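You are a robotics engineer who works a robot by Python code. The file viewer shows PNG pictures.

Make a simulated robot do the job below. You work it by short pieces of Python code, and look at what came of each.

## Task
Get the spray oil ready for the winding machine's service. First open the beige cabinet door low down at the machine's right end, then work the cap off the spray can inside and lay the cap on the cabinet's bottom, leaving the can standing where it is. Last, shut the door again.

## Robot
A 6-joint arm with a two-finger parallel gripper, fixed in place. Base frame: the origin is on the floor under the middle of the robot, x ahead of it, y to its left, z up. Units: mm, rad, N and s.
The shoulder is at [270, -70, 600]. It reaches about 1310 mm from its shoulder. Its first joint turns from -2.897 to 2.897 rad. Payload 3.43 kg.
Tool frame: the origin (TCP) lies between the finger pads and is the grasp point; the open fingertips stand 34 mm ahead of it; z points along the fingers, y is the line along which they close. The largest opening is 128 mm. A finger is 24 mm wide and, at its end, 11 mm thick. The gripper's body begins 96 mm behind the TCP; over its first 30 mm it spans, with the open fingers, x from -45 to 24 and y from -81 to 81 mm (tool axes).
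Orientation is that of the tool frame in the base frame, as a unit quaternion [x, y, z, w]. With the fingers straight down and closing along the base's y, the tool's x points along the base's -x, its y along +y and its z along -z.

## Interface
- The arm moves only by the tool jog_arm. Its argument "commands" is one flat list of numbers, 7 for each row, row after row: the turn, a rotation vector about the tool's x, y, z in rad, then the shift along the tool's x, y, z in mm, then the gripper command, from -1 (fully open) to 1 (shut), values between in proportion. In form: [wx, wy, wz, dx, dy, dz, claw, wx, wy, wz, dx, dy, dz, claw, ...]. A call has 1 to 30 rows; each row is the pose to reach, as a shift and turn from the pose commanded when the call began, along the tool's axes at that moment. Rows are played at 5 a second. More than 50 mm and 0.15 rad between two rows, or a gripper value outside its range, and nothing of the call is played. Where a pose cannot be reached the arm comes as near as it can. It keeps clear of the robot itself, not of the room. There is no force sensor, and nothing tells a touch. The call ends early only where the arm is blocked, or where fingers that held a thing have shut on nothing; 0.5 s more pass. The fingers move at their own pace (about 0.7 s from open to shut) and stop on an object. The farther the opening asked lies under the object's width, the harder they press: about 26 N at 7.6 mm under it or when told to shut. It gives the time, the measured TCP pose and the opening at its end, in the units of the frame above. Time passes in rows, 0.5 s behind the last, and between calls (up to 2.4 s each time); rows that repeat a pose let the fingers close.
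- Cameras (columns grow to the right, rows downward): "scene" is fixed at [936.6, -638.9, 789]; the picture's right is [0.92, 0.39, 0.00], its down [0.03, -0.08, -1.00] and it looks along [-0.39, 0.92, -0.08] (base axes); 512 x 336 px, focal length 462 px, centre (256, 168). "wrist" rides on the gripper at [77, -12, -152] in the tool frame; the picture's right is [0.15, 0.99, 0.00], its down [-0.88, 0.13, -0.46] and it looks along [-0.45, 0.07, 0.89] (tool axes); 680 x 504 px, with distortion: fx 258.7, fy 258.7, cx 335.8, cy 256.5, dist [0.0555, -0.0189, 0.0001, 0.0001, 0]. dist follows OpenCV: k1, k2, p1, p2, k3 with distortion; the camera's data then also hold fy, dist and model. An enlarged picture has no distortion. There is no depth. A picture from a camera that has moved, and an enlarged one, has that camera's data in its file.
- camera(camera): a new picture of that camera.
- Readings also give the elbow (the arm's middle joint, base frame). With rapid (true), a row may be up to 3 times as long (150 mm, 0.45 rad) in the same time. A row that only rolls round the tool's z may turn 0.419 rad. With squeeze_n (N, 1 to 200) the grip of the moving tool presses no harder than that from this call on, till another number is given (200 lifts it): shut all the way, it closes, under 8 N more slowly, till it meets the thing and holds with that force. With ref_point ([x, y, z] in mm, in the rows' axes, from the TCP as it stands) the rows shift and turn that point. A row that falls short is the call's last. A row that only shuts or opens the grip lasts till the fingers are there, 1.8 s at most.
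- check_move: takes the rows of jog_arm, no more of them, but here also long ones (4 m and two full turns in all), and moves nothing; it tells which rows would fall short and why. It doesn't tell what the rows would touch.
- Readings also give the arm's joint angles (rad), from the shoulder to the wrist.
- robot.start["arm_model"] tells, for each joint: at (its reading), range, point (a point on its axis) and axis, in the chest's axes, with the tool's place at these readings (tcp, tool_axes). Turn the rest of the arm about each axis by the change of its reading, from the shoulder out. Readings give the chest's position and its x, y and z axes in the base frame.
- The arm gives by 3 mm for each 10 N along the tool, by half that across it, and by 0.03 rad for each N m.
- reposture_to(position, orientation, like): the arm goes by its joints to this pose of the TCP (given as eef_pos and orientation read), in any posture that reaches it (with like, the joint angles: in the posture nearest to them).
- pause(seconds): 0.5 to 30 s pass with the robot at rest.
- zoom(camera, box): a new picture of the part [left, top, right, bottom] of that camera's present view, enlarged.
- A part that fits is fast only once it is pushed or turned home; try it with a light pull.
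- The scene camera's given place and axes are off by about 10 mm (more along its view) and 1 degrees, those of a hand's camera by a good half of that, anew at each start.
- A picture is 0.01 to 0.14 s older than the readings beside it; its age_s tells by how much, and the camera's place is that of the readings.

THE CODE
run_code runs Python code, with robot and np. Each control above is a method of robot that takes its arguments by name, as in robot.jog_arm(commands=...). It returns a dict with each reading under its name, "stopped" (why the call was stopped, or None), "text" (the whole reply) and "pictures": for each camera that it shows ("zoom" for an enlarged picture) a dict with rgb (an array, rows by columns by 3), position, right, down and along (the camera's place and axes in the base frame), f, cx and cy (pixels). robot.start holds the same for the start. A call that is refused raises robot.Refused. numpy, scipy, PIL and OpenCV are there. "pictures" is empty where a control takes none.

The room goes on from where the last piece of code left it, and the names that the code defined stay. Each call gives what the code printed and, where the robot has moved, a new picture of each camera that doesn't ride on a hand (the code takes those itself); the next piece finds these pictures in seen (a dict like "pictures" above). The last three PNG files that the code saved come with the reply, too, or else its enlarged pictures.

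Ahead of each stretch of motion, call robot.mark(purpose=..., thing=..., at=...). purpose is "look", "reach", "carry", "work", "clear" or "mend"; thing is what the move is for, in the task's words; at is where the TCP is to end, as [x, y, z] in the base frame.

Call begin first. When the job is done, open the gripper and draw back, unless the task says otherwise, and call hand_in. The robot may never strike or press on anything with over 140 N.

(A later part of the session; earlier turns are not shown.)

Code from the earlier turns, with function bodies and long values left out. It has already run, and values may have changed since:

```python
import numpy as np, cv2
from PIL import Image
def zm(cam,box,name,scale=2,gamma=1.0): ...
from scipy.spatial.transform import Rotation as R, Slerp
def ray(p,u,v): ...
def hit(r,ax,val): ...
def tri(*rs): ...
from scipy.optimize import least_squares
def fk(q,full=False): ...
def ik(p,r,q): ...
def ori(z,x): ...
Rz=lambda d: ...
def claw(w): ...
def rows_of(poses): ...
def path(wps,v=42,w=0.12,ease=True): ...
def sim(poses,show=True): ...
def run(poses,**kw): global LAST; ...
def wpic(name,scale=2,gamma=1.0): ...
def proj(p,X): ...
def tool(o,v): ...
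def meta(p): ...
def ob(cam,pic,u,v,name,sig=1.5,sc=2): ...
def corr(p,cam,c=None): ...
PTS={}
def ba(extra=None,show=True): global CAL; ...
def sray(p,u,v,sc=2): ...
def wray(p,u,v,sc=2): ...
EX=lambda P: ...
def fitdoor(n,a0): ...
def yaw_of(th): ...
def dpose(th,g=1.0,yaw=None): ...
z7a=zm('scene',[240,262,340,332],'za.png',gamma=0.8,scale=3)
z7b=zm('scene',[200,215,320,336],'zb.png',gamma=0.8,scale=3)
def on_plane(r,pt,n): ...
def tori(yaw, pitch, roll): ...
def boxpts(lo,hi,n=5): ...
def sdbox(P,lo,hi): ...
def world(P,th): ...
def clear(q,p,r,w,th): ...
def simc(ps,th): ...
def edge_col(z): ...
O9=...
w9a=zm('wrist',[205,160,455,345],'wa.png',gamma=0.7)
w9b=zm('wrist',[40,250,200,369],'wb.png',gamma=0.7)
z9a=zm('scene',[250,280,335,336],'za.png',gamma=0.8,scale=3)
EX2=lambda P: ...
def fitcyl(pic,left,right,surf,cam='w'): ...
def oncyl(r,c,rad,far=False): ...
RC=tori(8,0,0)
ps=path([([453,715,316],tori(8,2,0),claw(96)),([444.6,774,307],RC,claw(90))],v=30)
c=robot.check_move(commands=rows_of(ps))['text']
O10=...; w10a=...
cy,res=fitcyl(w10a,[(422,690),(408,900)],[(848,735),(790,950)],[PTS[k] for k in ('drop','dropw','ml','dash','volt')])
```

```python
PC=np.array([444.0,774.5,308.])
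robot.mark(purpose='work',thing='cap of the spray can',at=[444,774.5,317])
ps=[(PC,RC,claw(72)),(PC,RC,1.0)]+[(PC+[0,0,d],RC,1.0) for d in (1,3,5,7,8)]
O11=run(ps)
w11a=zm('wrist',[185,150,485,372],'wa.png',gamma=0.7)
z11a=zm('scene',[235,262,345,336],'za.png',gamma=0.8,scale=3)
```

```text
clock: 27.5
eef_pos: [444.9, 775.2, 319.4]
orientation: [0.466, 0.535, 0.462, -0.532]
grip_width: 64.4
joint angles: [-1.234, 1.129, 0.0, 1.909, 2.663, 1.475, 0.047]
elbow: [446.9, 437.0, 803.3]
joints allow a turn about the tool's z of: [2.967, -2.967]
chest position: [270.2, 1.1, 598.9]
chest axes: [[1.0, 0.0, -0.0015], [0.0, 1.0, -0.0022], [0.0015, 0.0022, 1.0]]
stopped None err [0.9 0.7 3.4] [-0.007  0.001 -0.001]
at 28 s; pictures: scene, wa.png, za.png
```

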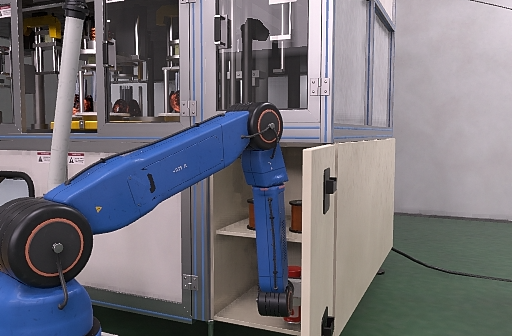

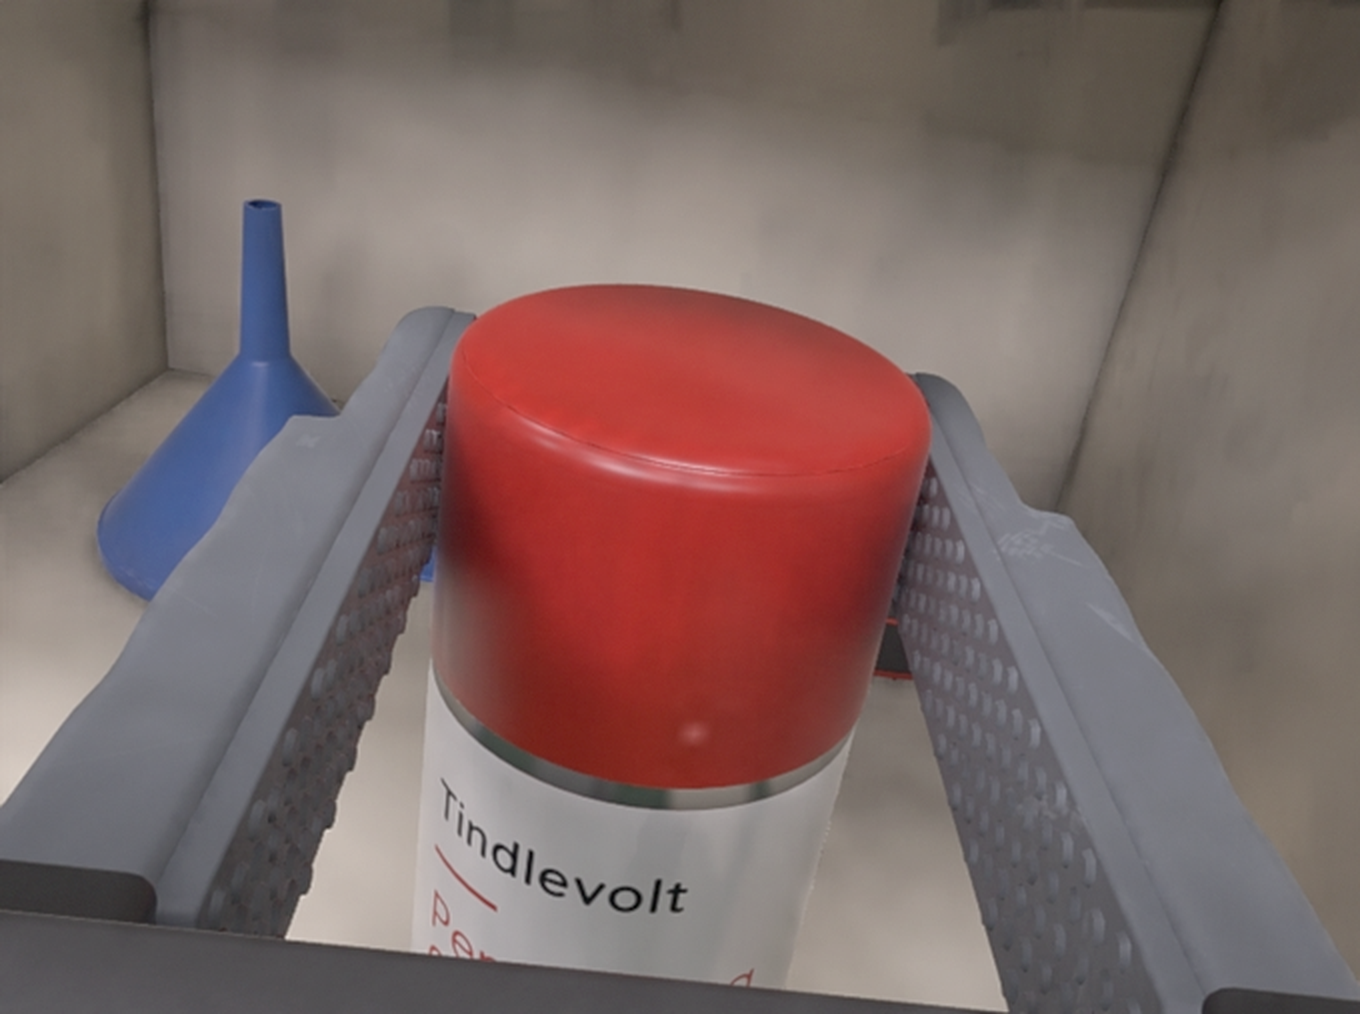

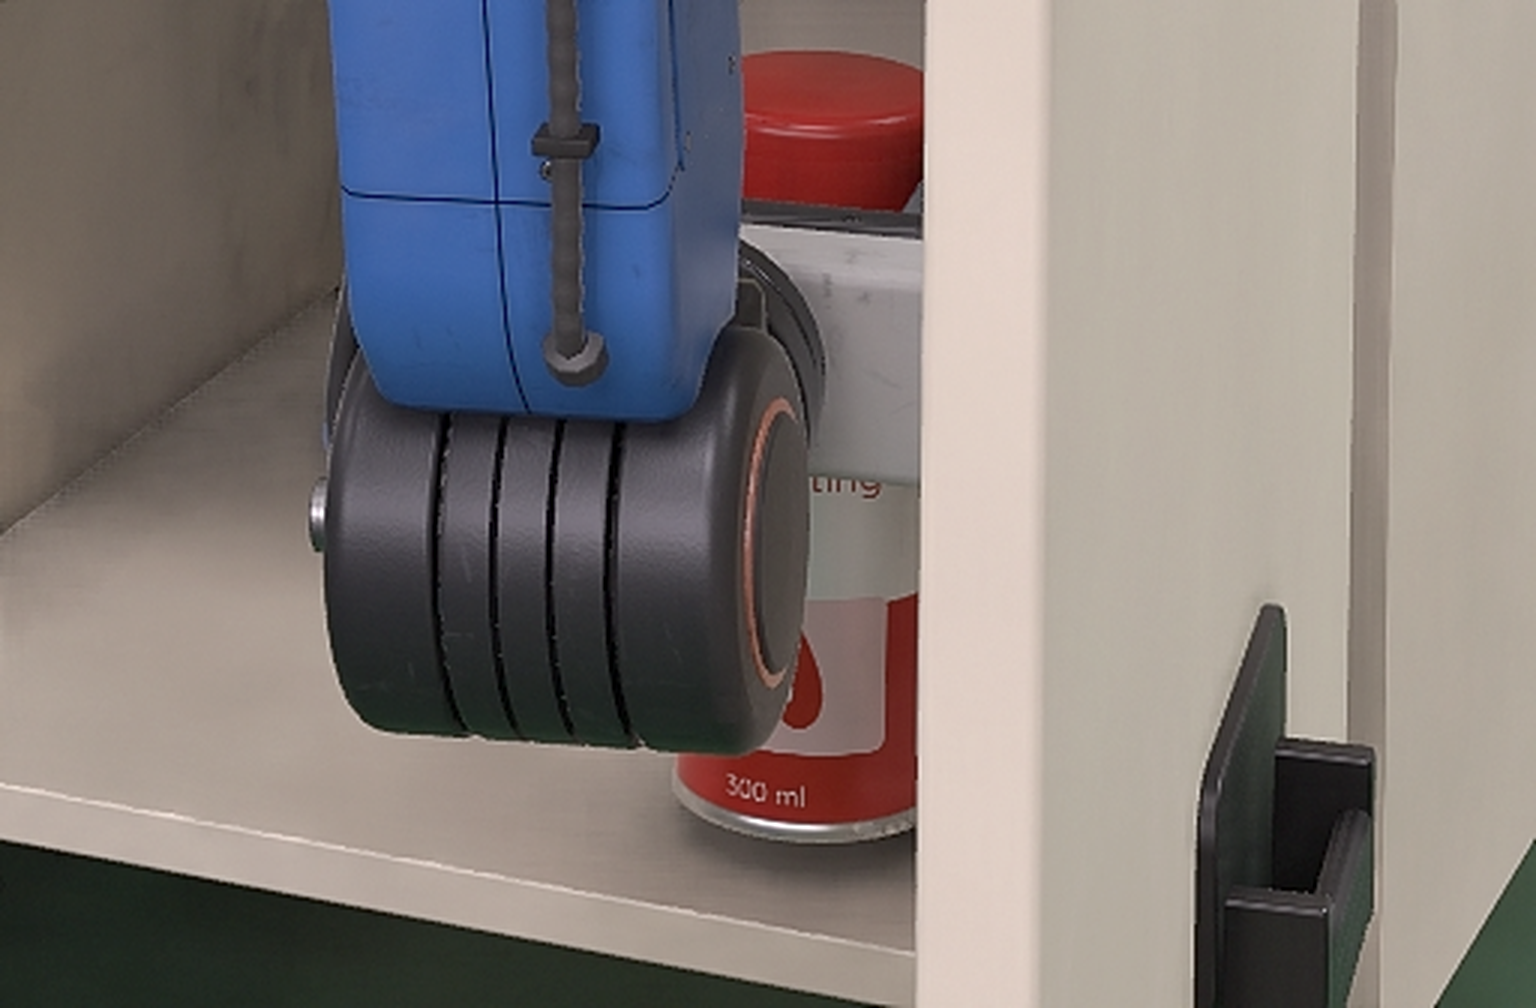

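```python
def rock(phi,z,base=None):
    # roll about the tool's z through the cap's rim edge on the side it leans to; phi>0 leans to tool +y (right)
    p=np.array([PC[0],PC[1],z]) if base is None else np.array([base[0],base[1],z])
    piv=np.array([-21.,32*np.sign(phi),0]);r=RC*R.from_euler('z',phi,degrees=True)
    return (p+RC.apply(piv)-r.apply(piv),r,1.0)
ps=[rock(0,z) for z in (312,308,305.5,304.5)]+[rock(a,304.5) for a in (1,2,3,4,5)]
print([p[0].round(1) for p in ps])
robot.mark(purpose='work',thing='cap of the spray can',at=[float(x) for x in ps[-1][0]])
O12=run(ps)
w12a=zm('wrist',[185,150,485,372],'wa.png',gamma=0.7)
z12a=zm('scene',[235,262,345,336],'za.png',gamma=0.8,scale=3)
```

```text
[array([444. , 774.5, 312. ]), array([444. , 774.5, 308. ]), array([444. , 774.5, 305.5]), array([444. , 774.5, 304.5]), array([444.4, 774.6, 305.1]), array([444.7, 774.6, 305.6]), array([445.1, 774.7, 306.1]), array([445.5, 774.7, 306.7]), array([445.9, 774.8, 307.2])]
clock: 29.7
eef_pos: [446.3, 776.7, 311.2]
orientation: [-0.482, -0.517, -0.449, 0.547]
grip_width: 64.3
joint angles: [-1.234, 1.147, 0.0, 1.897, 2.669, 1.487, 0.106]
elbow: [450.6, 440.1, 793.1]
joints allow a turn about the tool's z of: [2.793, -3.142]
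chest position: [270.2, 1.0, 598.9]
chest axes: [[1.0, 0.0, -0.0014], [0.0, 1.0, -0.002], [0.0014, 0.002, 1.0]]
stopped None err [0.367 1.928 3.991] [ 0.004 -0.024 -0.007]
at 30 s; pictures: scene, wa.png, za.png
```

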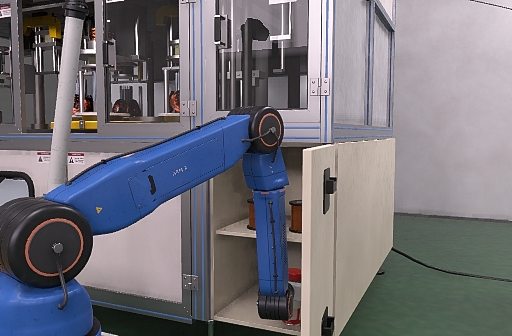

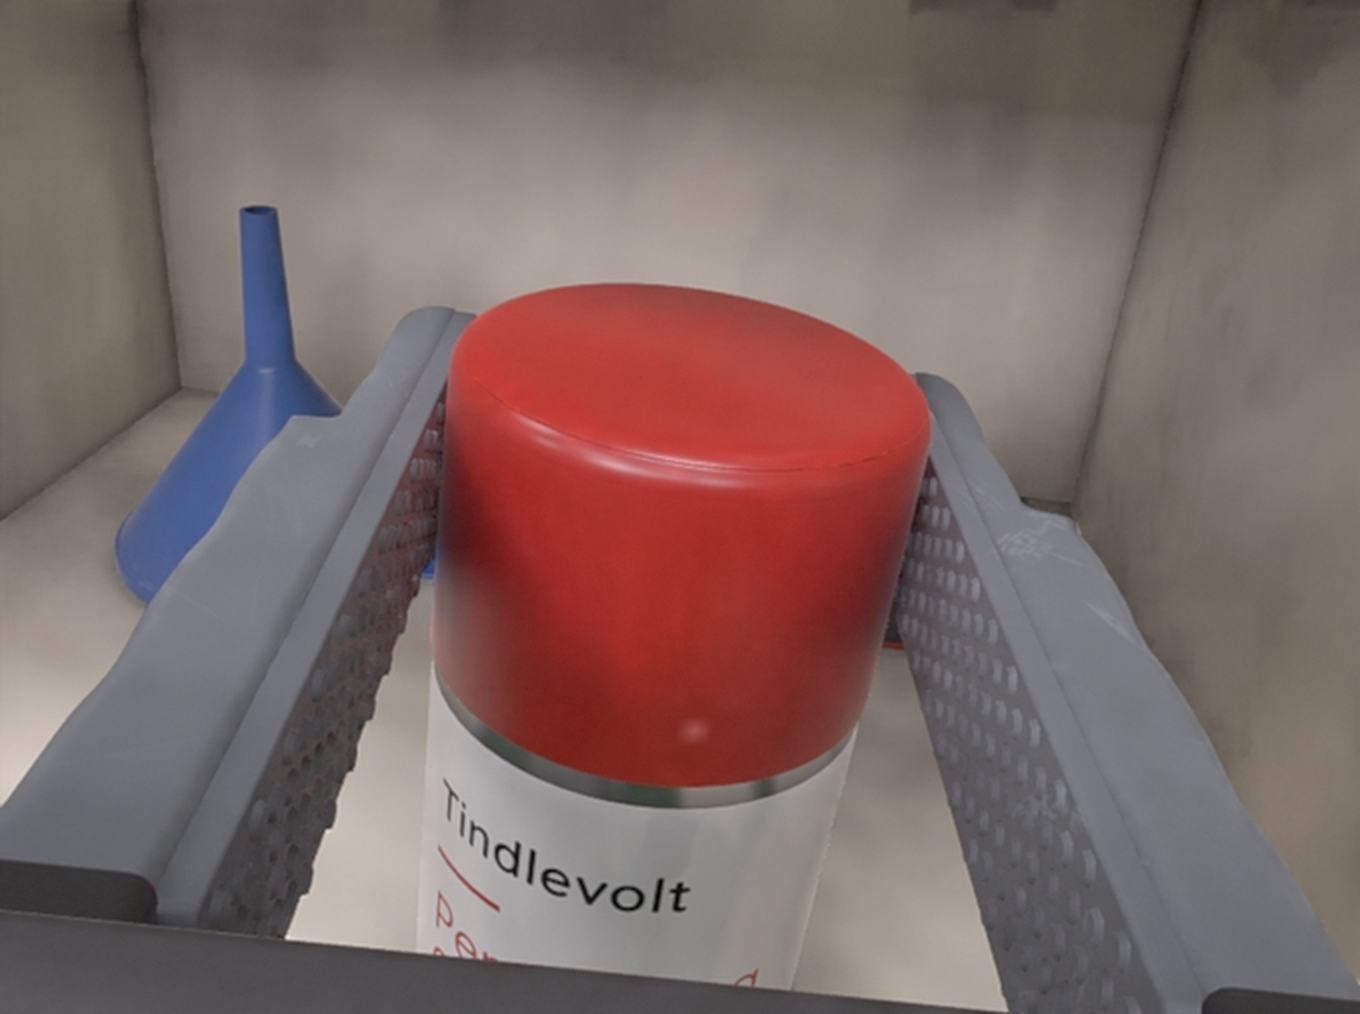

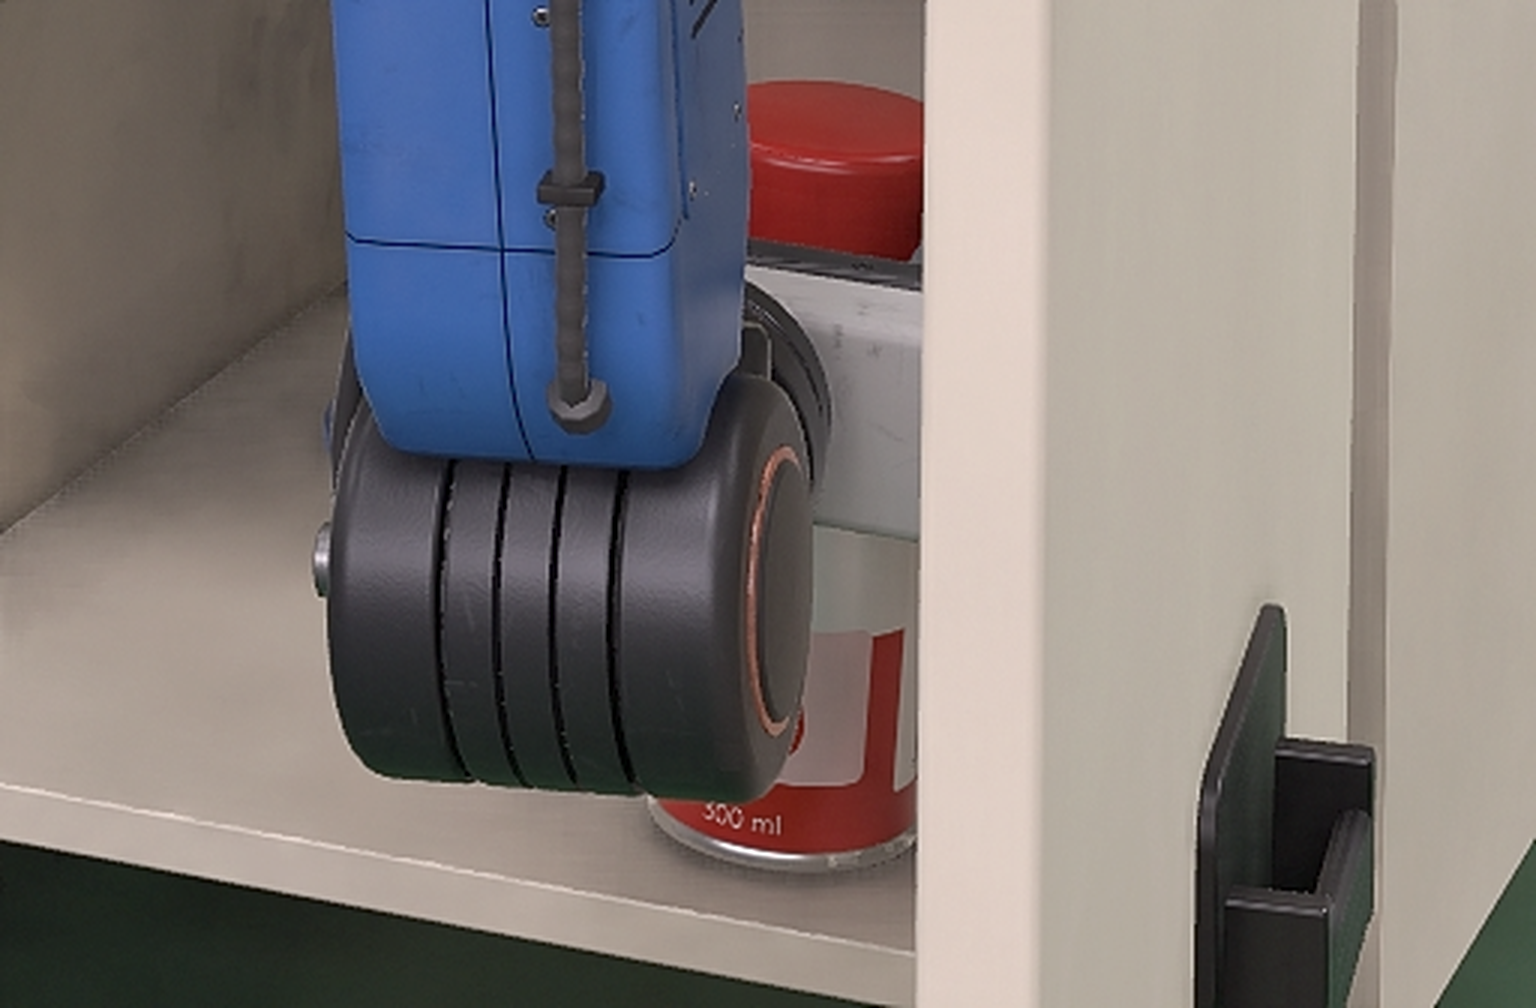

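```python
w12b=zm('wrist',[270,275,385,360],'wb.png',gamma=0.7)
def shift(a,b,box):
    x0,y0,x1,y1=[v//2 for v in box]
    A=cv2.cvtColor(a['rgb'],cv2.COLOR_RGB2GRAY).astype(np.float32);B=cv2.cvtColor(b['rgb'],cv2.COLOR_RGB2GRAY).astype(np.float32)
    A=cv2.resize(A,None,fx=4,fy=4,interpolation=cv2.INTER_CUBIC);B=cv2.resize(B,None,fx=4,fy=4,interpolation=cv2.INTER_CUBIC)
    m=cv2.matchTemplate(B,A[4*y0:4*y1,4*x0:4*x1],cv2.TM_CCOEFF_NORMED);_,v,_,l=cv2.minMaxLoc(m)
    return (round((l[0]-4*x0)/2,1),round((l[1]-4*y0)/2,1),round(v,2))
BX={'volt':[590,860,700,925],'Tin':[430,770,500,850],'capTopFront':[560,440,800,500],'capTopBack':[520,270,800,330],'seamC':[600,770,720,825],'seamL':[440,690,520,780],'seamR':[770,740,845,800]}
for k,b in BX.items(): print(k,shift(w11a,w10a,b),shift(w11a,w12a,b))
im=np.concatenate([x['rgb'][300:480,190:450] for x in (w10a,w11a,w12a)],axis=0)
Image.fromarray((255*(im/255.)**0.7).astype(np.uint8)).resize((260*3,540*3),Image.LANCZOS).save('cmp.png')
```

```text
volt (-5.0, -2.5, 0.99) (2.5, -0.5, 0.99)
Tin (-6.0, -2.5, 0.91) (2.0, 0.0, 0.99)
capTopFront (-6.0, -6.0, 0.98) (-6.0, -4.5, 0.98)
capTopBack (-6.0, -5.0, 1.0) (2.0, -1.0, 1.0)
seamC (-5.0, -3.5, 1.0) (4.0, -1.5, 0.99)
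seamL (-6.0, -2.5, 1.0) (1.0, -0.5, 1.0)
seamR (-3.5, -4.0, 0.99) (3.5, -2.5, 0.99)
at 30 s; pictures: wb.png, cmp.png
```

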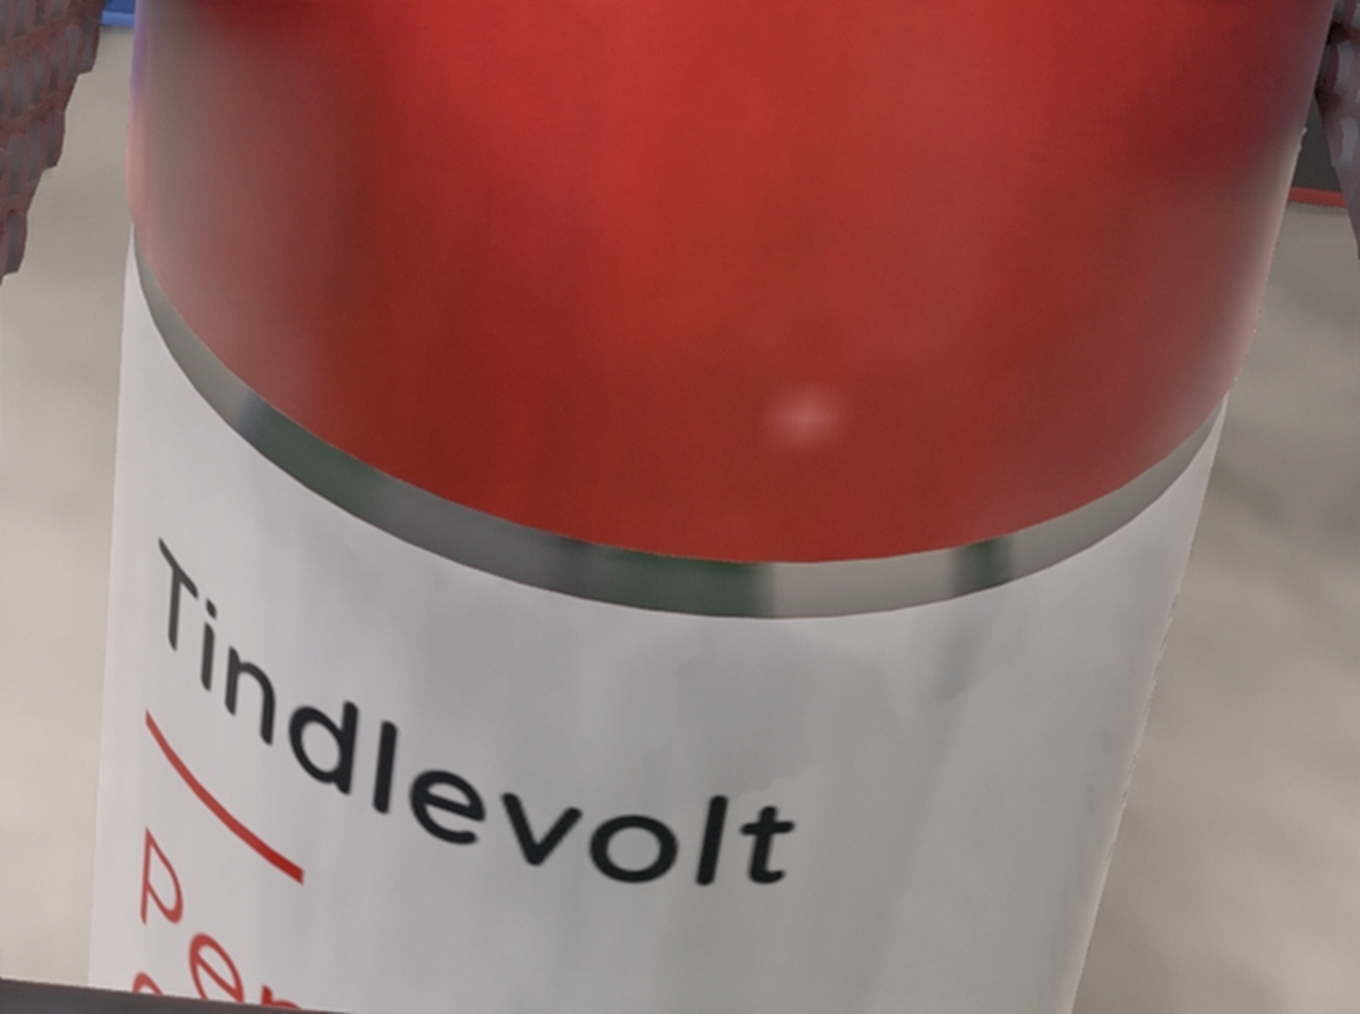

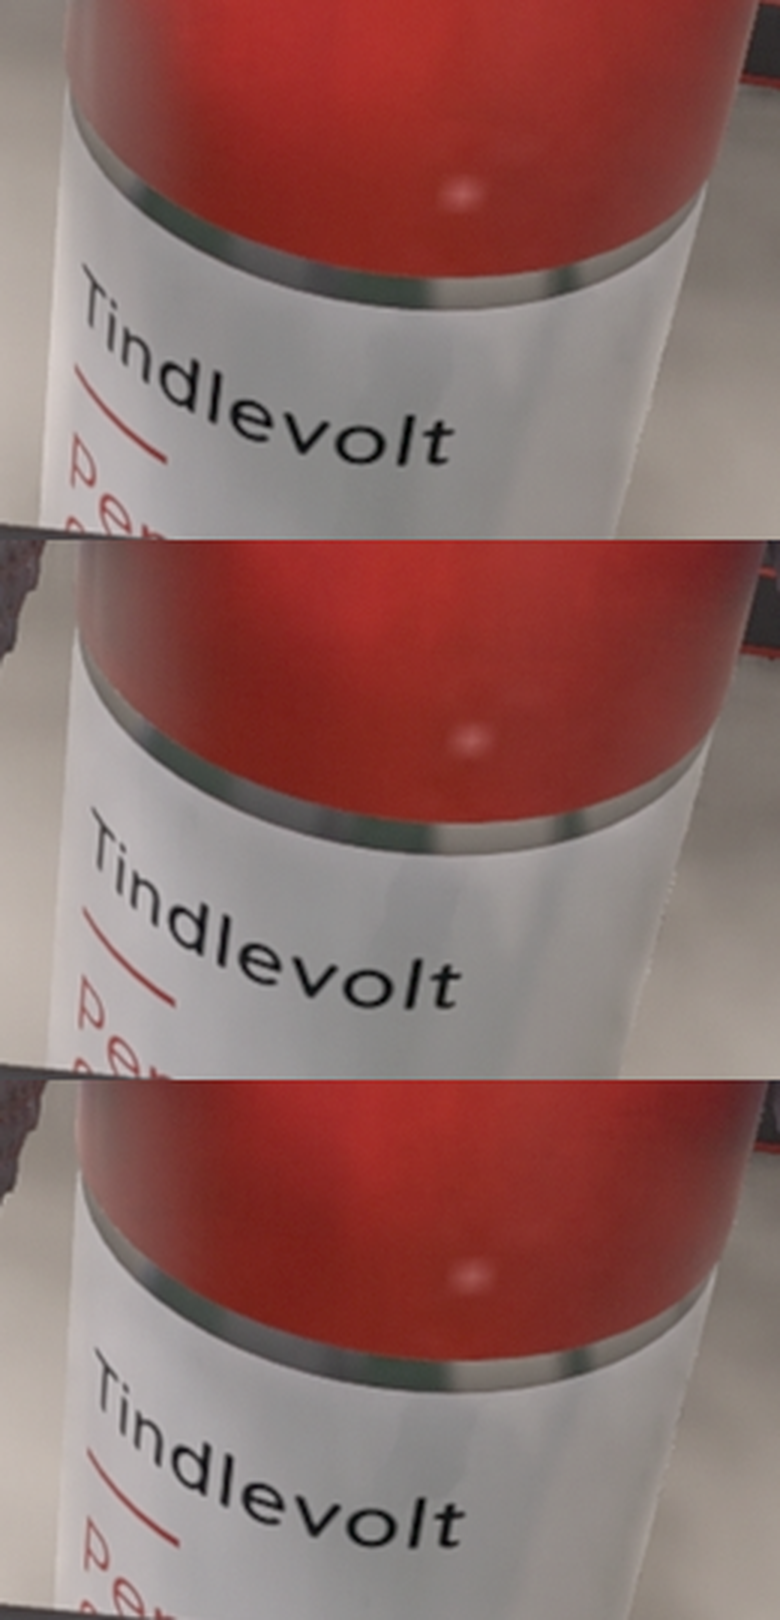

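```python
ps=[rock(a,z) for a,z in ((3,304.5),(1,304.5),(-1,303.5),(-2.5,302.5),(-4,302.5),(-5.5,302.5),(-7,302.5))]
O13=run(ps)
w13a=zm('wrist',[185,150,485,372],'wa.png',gamma=0.7)
z13a=zm('scene',[235,262,345,336],'za.png',gamma=0.8,scale=3)
for k,b in BX.items(): print(k,shift(w11a,w13a,b))
```

```text
clock: 31.4
eef_pos: [438.1, 774.2, 310.4]
orientation: [0.438, 0.553, 0.487, -0.515]
grip_width: 64.2
joint angles: [-1.239, 1.148, 0.0, 1.901, 2.665, 1.496, -0.045]
elbow: [443.6, 442.7, 793.3]
joints allow a turn about the tool's z of: [2.967, -2.793]
chest position: [270.1, 0.9, 599.0]
chest axes: [[1.0, 0.0, -0.0013], [0.0, 1.0, -0.0017], [0.0013, 0.0017, 1.0]]
stopped None err [-3.129  0.089  4.157] [-0.     0.035  0.004]
volt (-9.0, -7.0, 0.97)
Tin (-8.0, -11.5, 0.95)
capTopFront (12.5, -12.5, 0.98)
capTopBack (-8.0, -7.5, 1.0)
seamC (-3.0, -8.5, 0.99)
seamL (-3.0, -10.5, 0.99)
seamR (-1.5, -6.0, 0.99)
at 31 s; pictures: scene, wa.png, za.png
```

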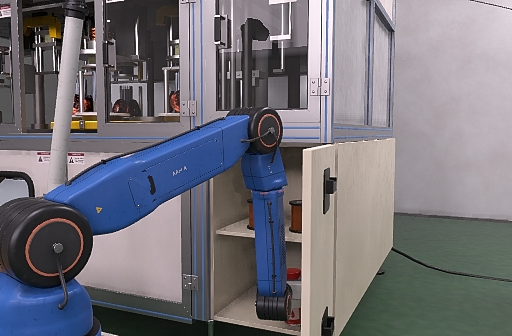

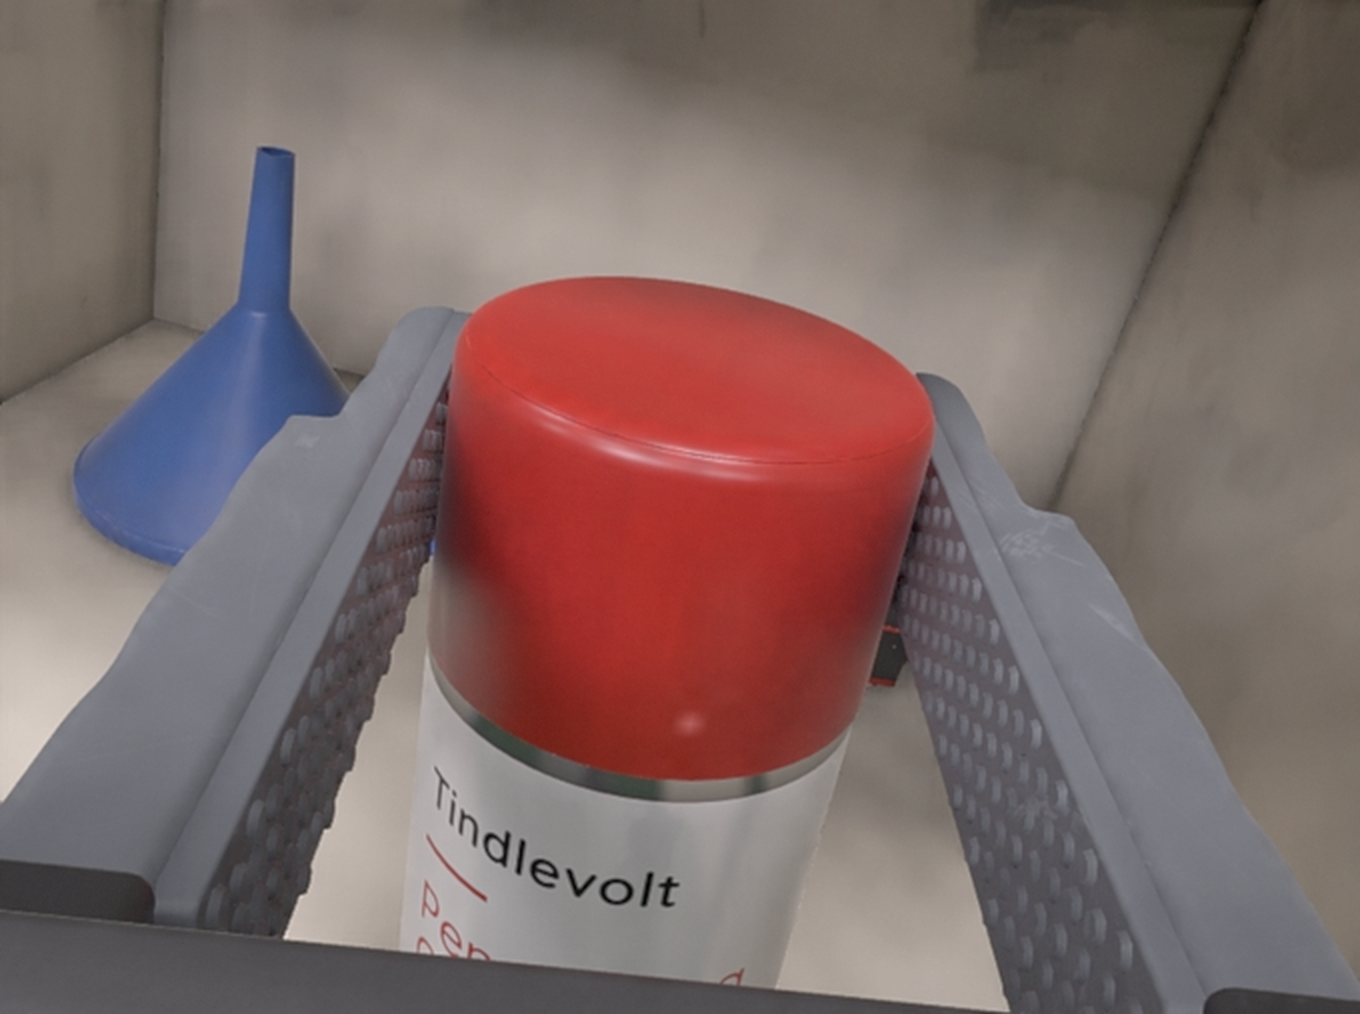

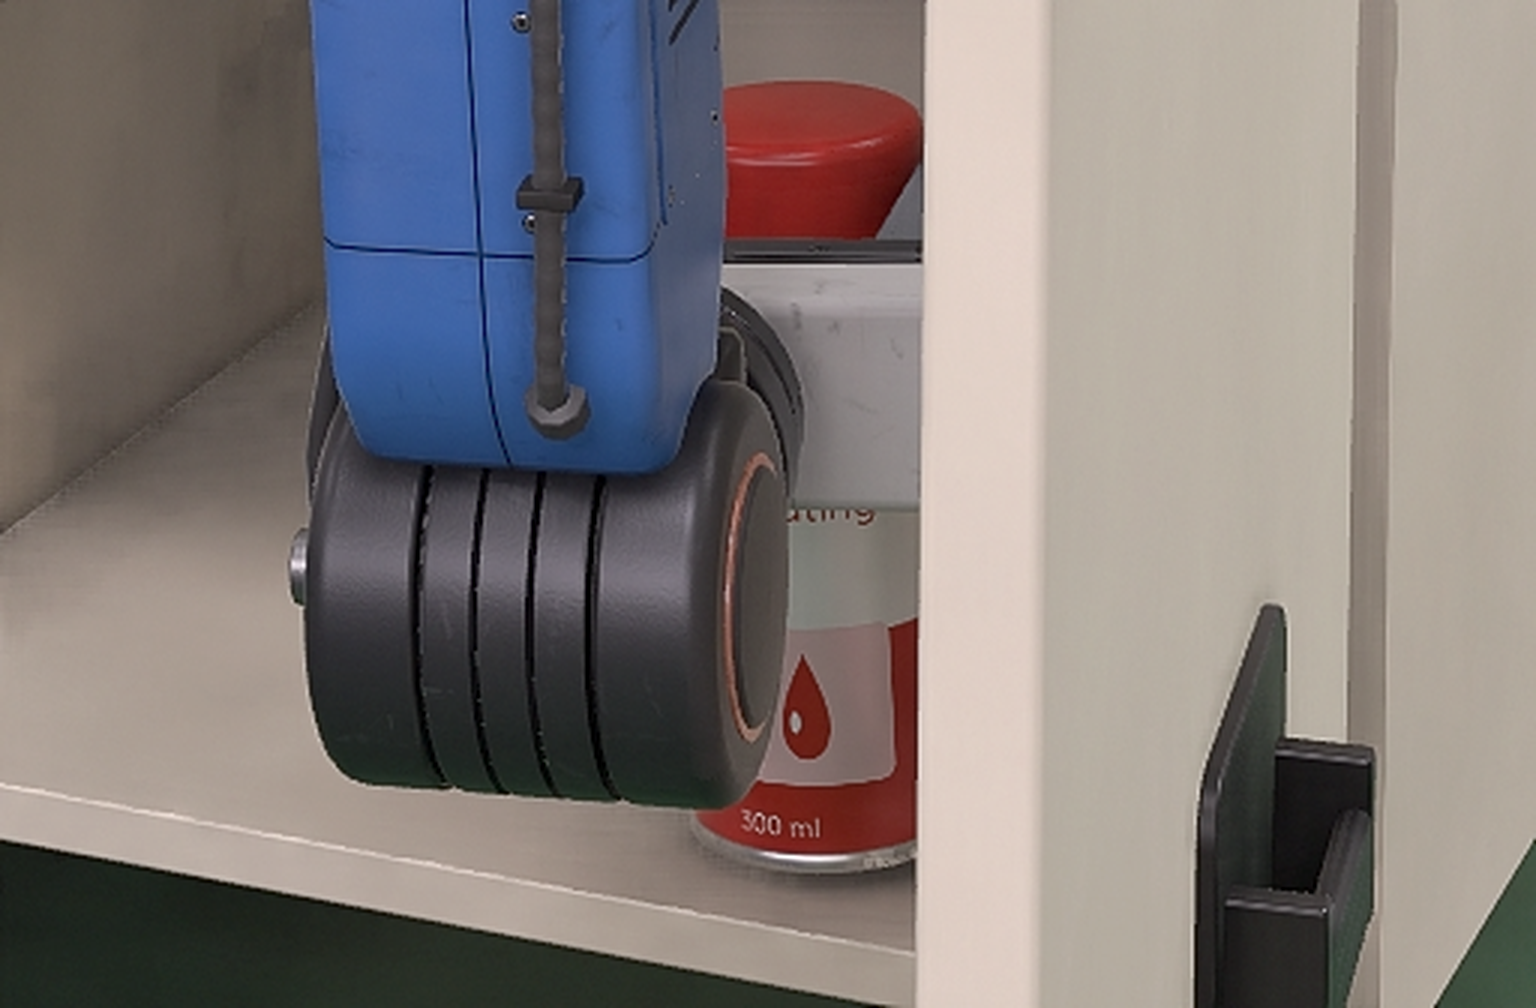

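```python
w13b=zm('wrist',[270,275,385,360],'wb.png',gamma=0.7)
def band(p,cols,v0,v1):
    im=p['rgb'].astype(float);out=[]
    for c in cols:
        ws=[]
        for cc in range(c-4,c+5):
            col=im[v0:v1,cc];red=(col[:,0]-col[:,1]);hi=np.median(red[:8]);
            i=np.where(red>0.5*np.median(red[red>0.4*hi][-8:]))[0][-1];th=0.5*red[i-4]
            while red[i]<th: i-=1
            while red[i+1]>th: i+=1
            a=i+(red[i]-th)/(red[i]-red[i+1])
            g=col[:,1];n=len(g);k=int(round(p['f']/592*11));lo=g[i+k//2];hi2=g[min(i+k+5,n-1)];t=(lo+hi2)/2;j=i+k//2
            while j<n-2 and g[j+1]<t: j+=1
            ws.append(j+(t-g[j])/(g[j+1]-g[j]+1e-6)-a)
        out.append(round(float(np.median(ws)),2))
    return out
def bandA(p):
    return [band(p,[c],v,v+45)[0] for c,v in ((245,345),(280,362),(320,370),(380,368))]
for p in (w10a,w11a,w12a,w13a): print(bandA(p))
```

```text
[11.16, 11.42, 11.09, 9.7]
[10.9, 11.47, 11.0, 9.53]
[10.96, 11.48, 11.14, 9.6]
[11.48, 11.82, 11.29, 9.79]
at 31 s; pictures: wb.png
```

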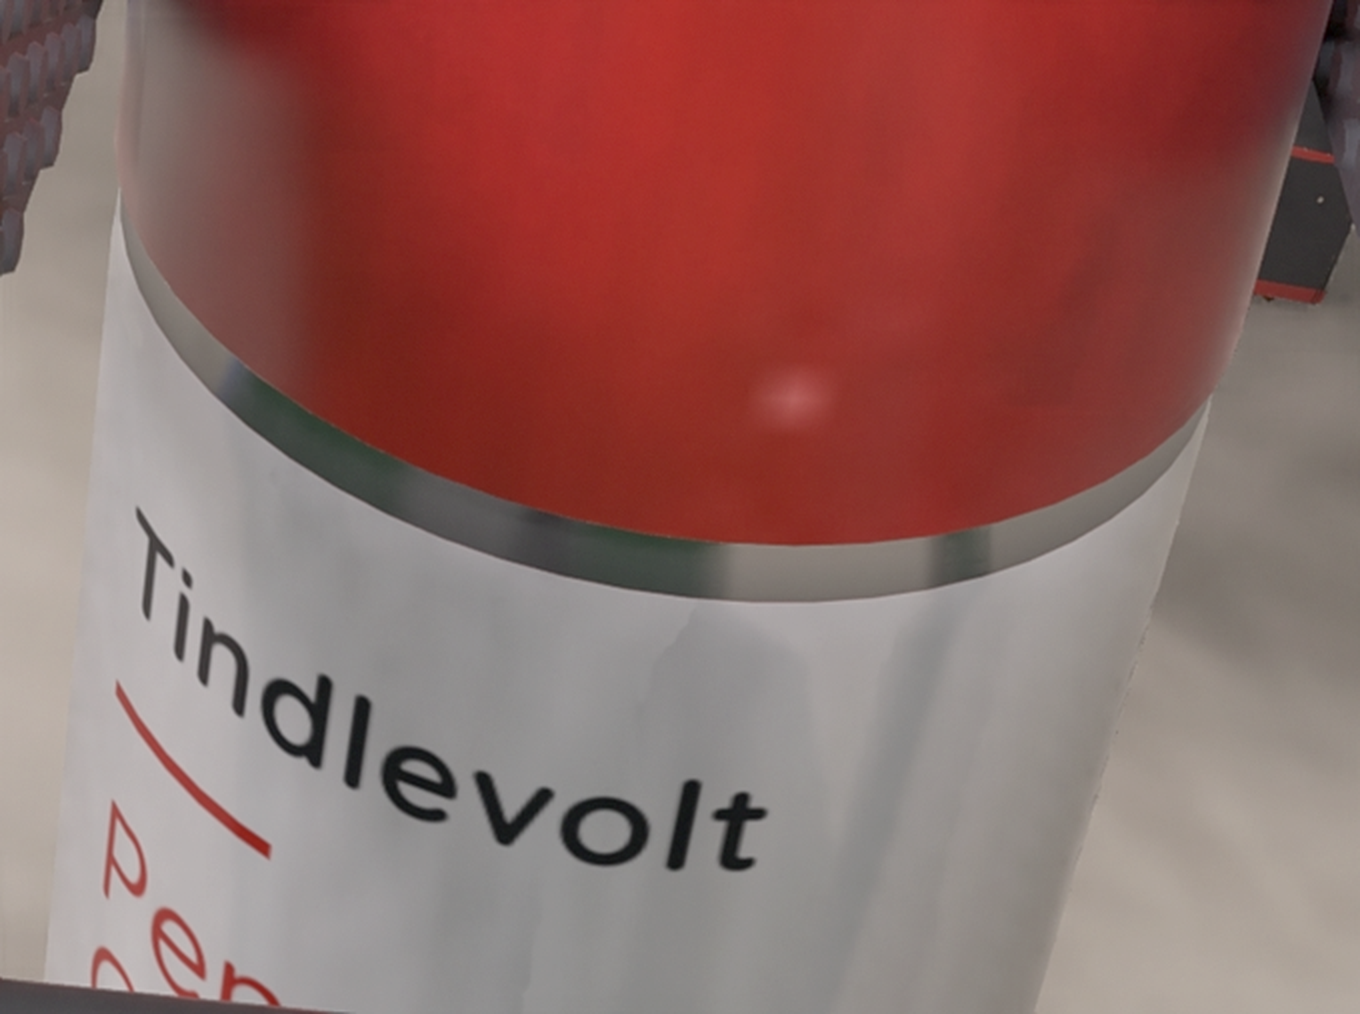

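```python
ps=[rock(a,z) for a,z in ((-4.5,302.5),(-2,302.5),(0,303.5),(0,306),(0,308.5),(0,310.5))]
O14=run(ps)
w14a=zm('wrist',[185,150,485,372],'wa.png',gamma=0.7)
z14a=zm('scene',[235,262,345,336],'za.png',gamma=0.8,scale=3)
for k,b in BX.items(): print(k,shift(w11a,w14a,b))
print(bandA(w14a))
```

```text
clock: 32.8
eef_pos: [443.0, 775.2, 312.7]
orientation: [0.464, 0.534, 0.465, -0.533]
grip_width: 64.2
joint angles: [-1.236, 1.143, 0.0, 1.902, 2.667, 1.487, 0.04]
elbow: [446.1, 442.0, 797.9]
joints allow a turn about the tool's z of: [2.967, -2.967]
chest position: [270.2, 1.2, 598.9]
chest axes: [[1.0, 0.0001, -0.0015], [-0.0001, 1.0, -0.0023], [0.0015, 0.0023, 1.0]]
stopped None err [-1.   0.7  2.2] [ 0.    -0.002 -0.002]
volt (-5.0, -8.0, 0.98)
Tin (-4.5, -11.5, 0.98)
capTopFront (4.5, -15.0, 0.98)
capTopBack (-3.5, -9.0, 1.0)
seamC (1.0, -9.5, 1.0)
seamL (-2.0, -11.0, 1.0)
seamR (2.0, -8.5, 1.0)
[11.46, 11.81, 11.32, 9.78]
at 33 s; pictures: scene, wa.png, za.png
```

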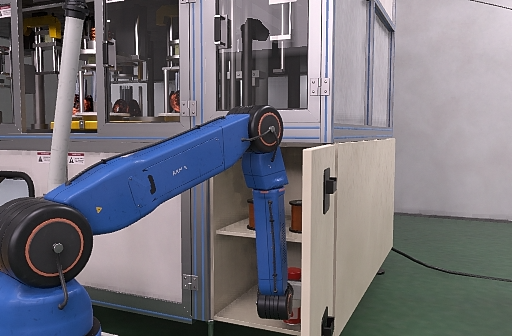

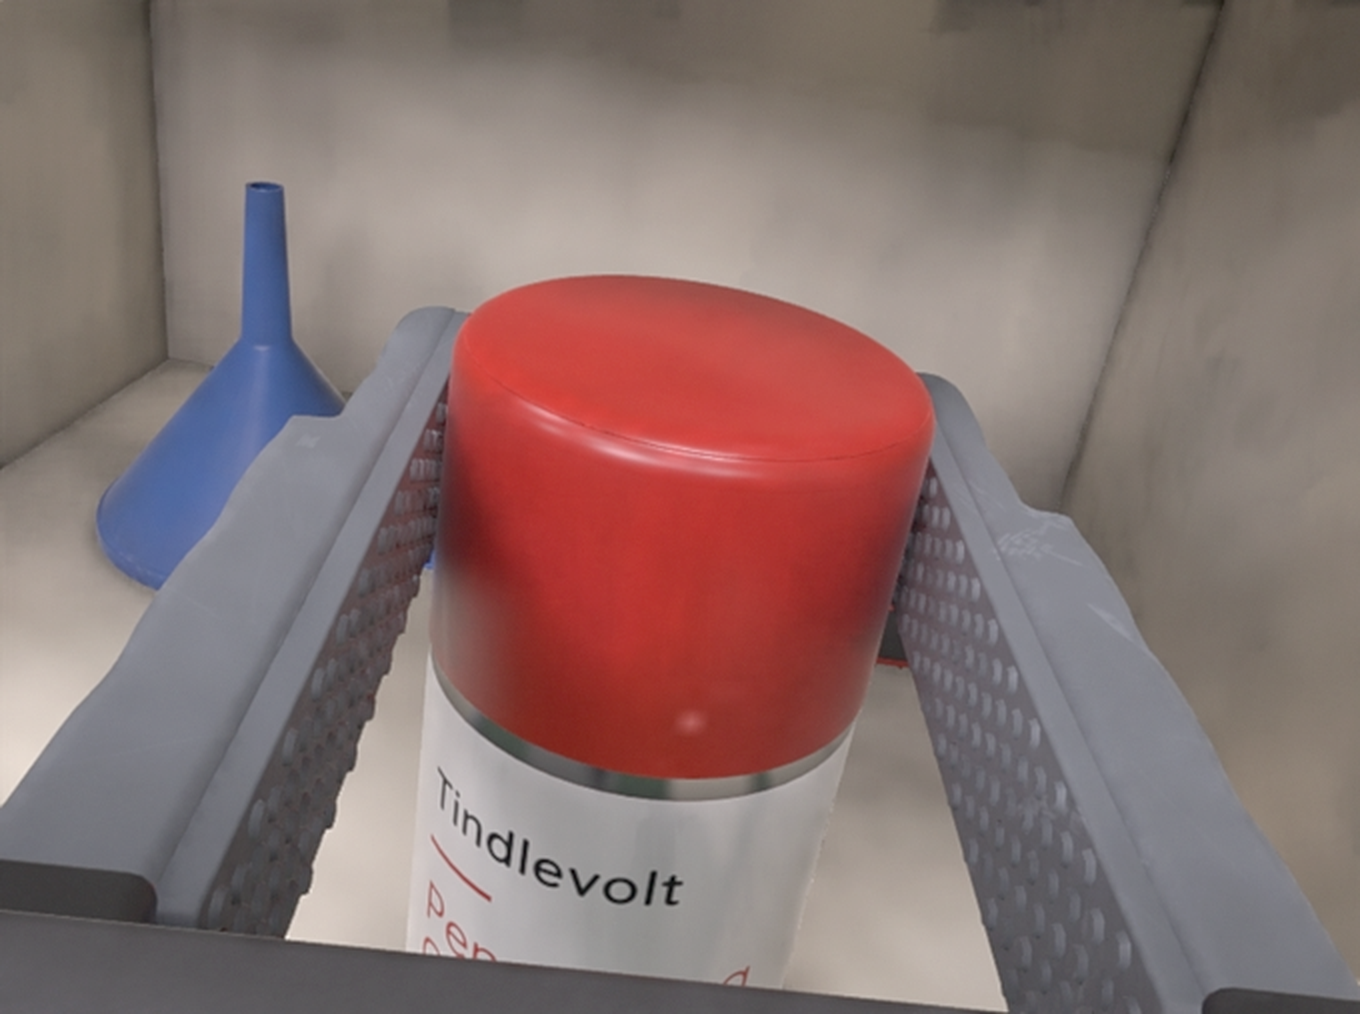

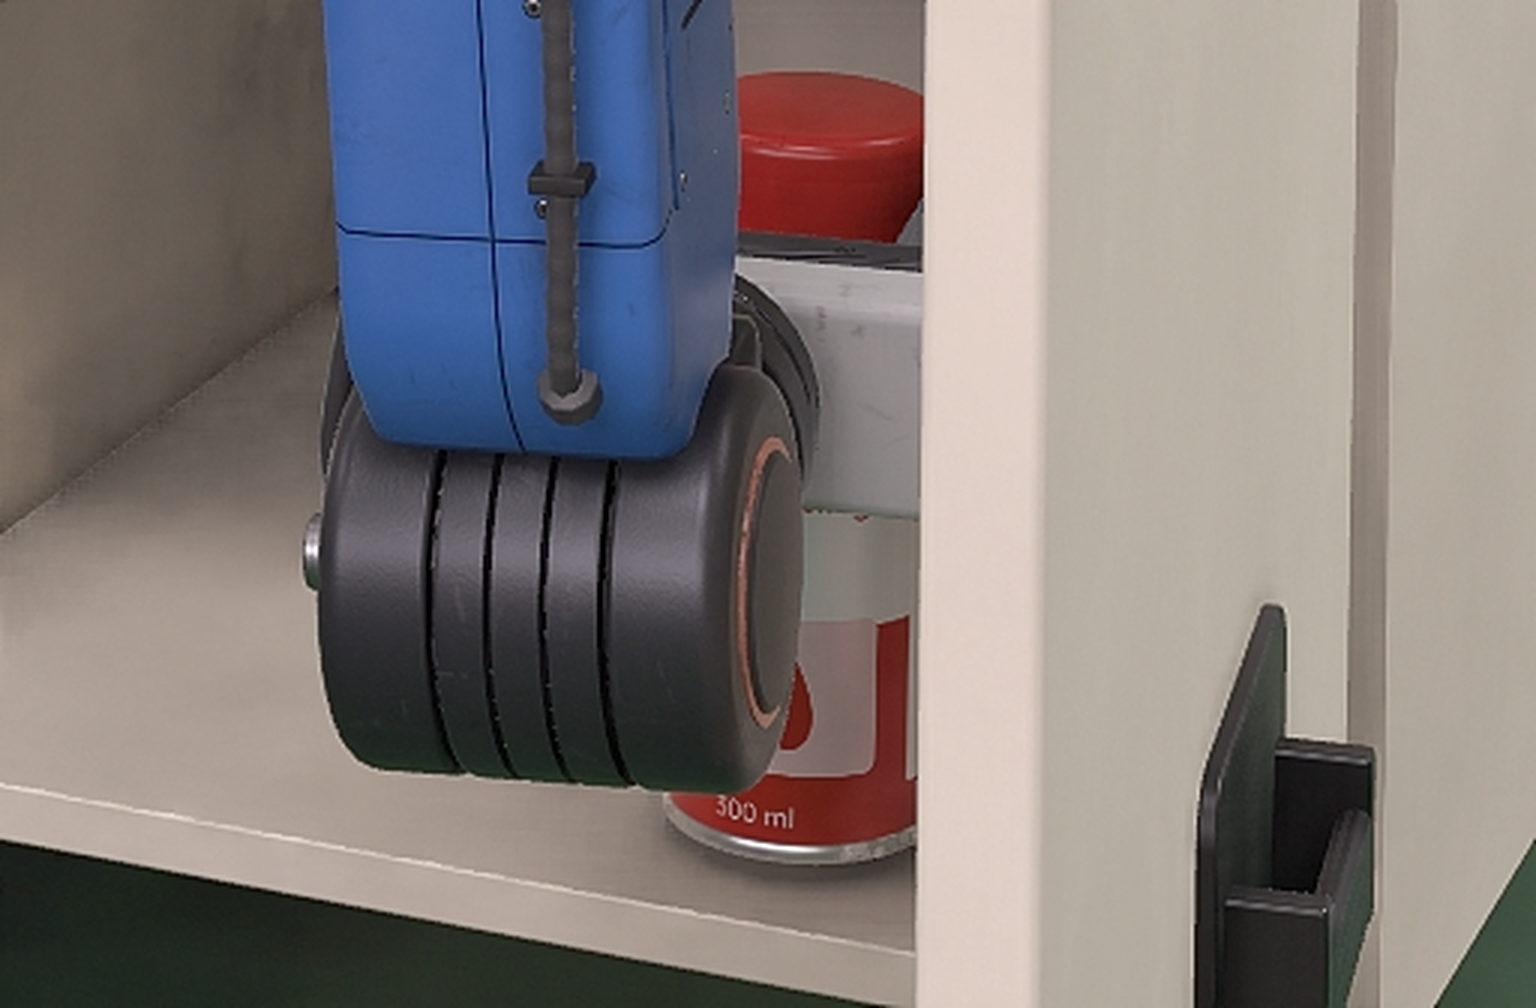

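```python
def sl(roll,z,g=1.0,dy=0): return (np.array([PC[0],PC[1],z])+RC.apply([0,dy,0]),RC*R.from_euler('z',roll,degrees=True),g)
ZS=285.5
robot.mark(purpose='reach',thing='cap of the spray can',at=[444,774.5,287.5])
ps=[sl(0,308,dy=0.5),sl(0,306,dy=1),sl(0,306,claw(78),dy=1),sl(3,297,claw(78),dy=0.5),sl(6,288,claw(78)),sl(6,ZS,claw(76)),sl(6,ZS,1.0)]
O15=run(ps)
w15a=zm('wrist',[185,130,485,352],'wa.png',gamma=0.7)
z15a=zm('scene',[235,262,345,336],'za.png',gamma=0.8,scale=3)
```

```text
clock: 39.6
eef_pos: [443.8, 775.1, 287.8]
orientation: [-0.492, -0.51, -0.435, 0.556]
grip_width: 66.6
joint angles: [-1.232, 1.185, 0.0, 1.876, 2.663, 1.499, 0.138]
elbow: [451.7, 447.5, 774.8]
joints allow a turn about the tool's z of: [2.793, -3.142]
chest position: [270.2, 1.1, 598.9]
chest axes: [[1.0, 0.0, -0.0015], [0.0, 1.0, -0.0021], [0.0015, 0.0021, 1.0]]
stopped None err [-0.2  0.6  2.3] [-0.004 -0.002 -0.   ]
at 40 s; pictures: scene, wa.png, za.png
```

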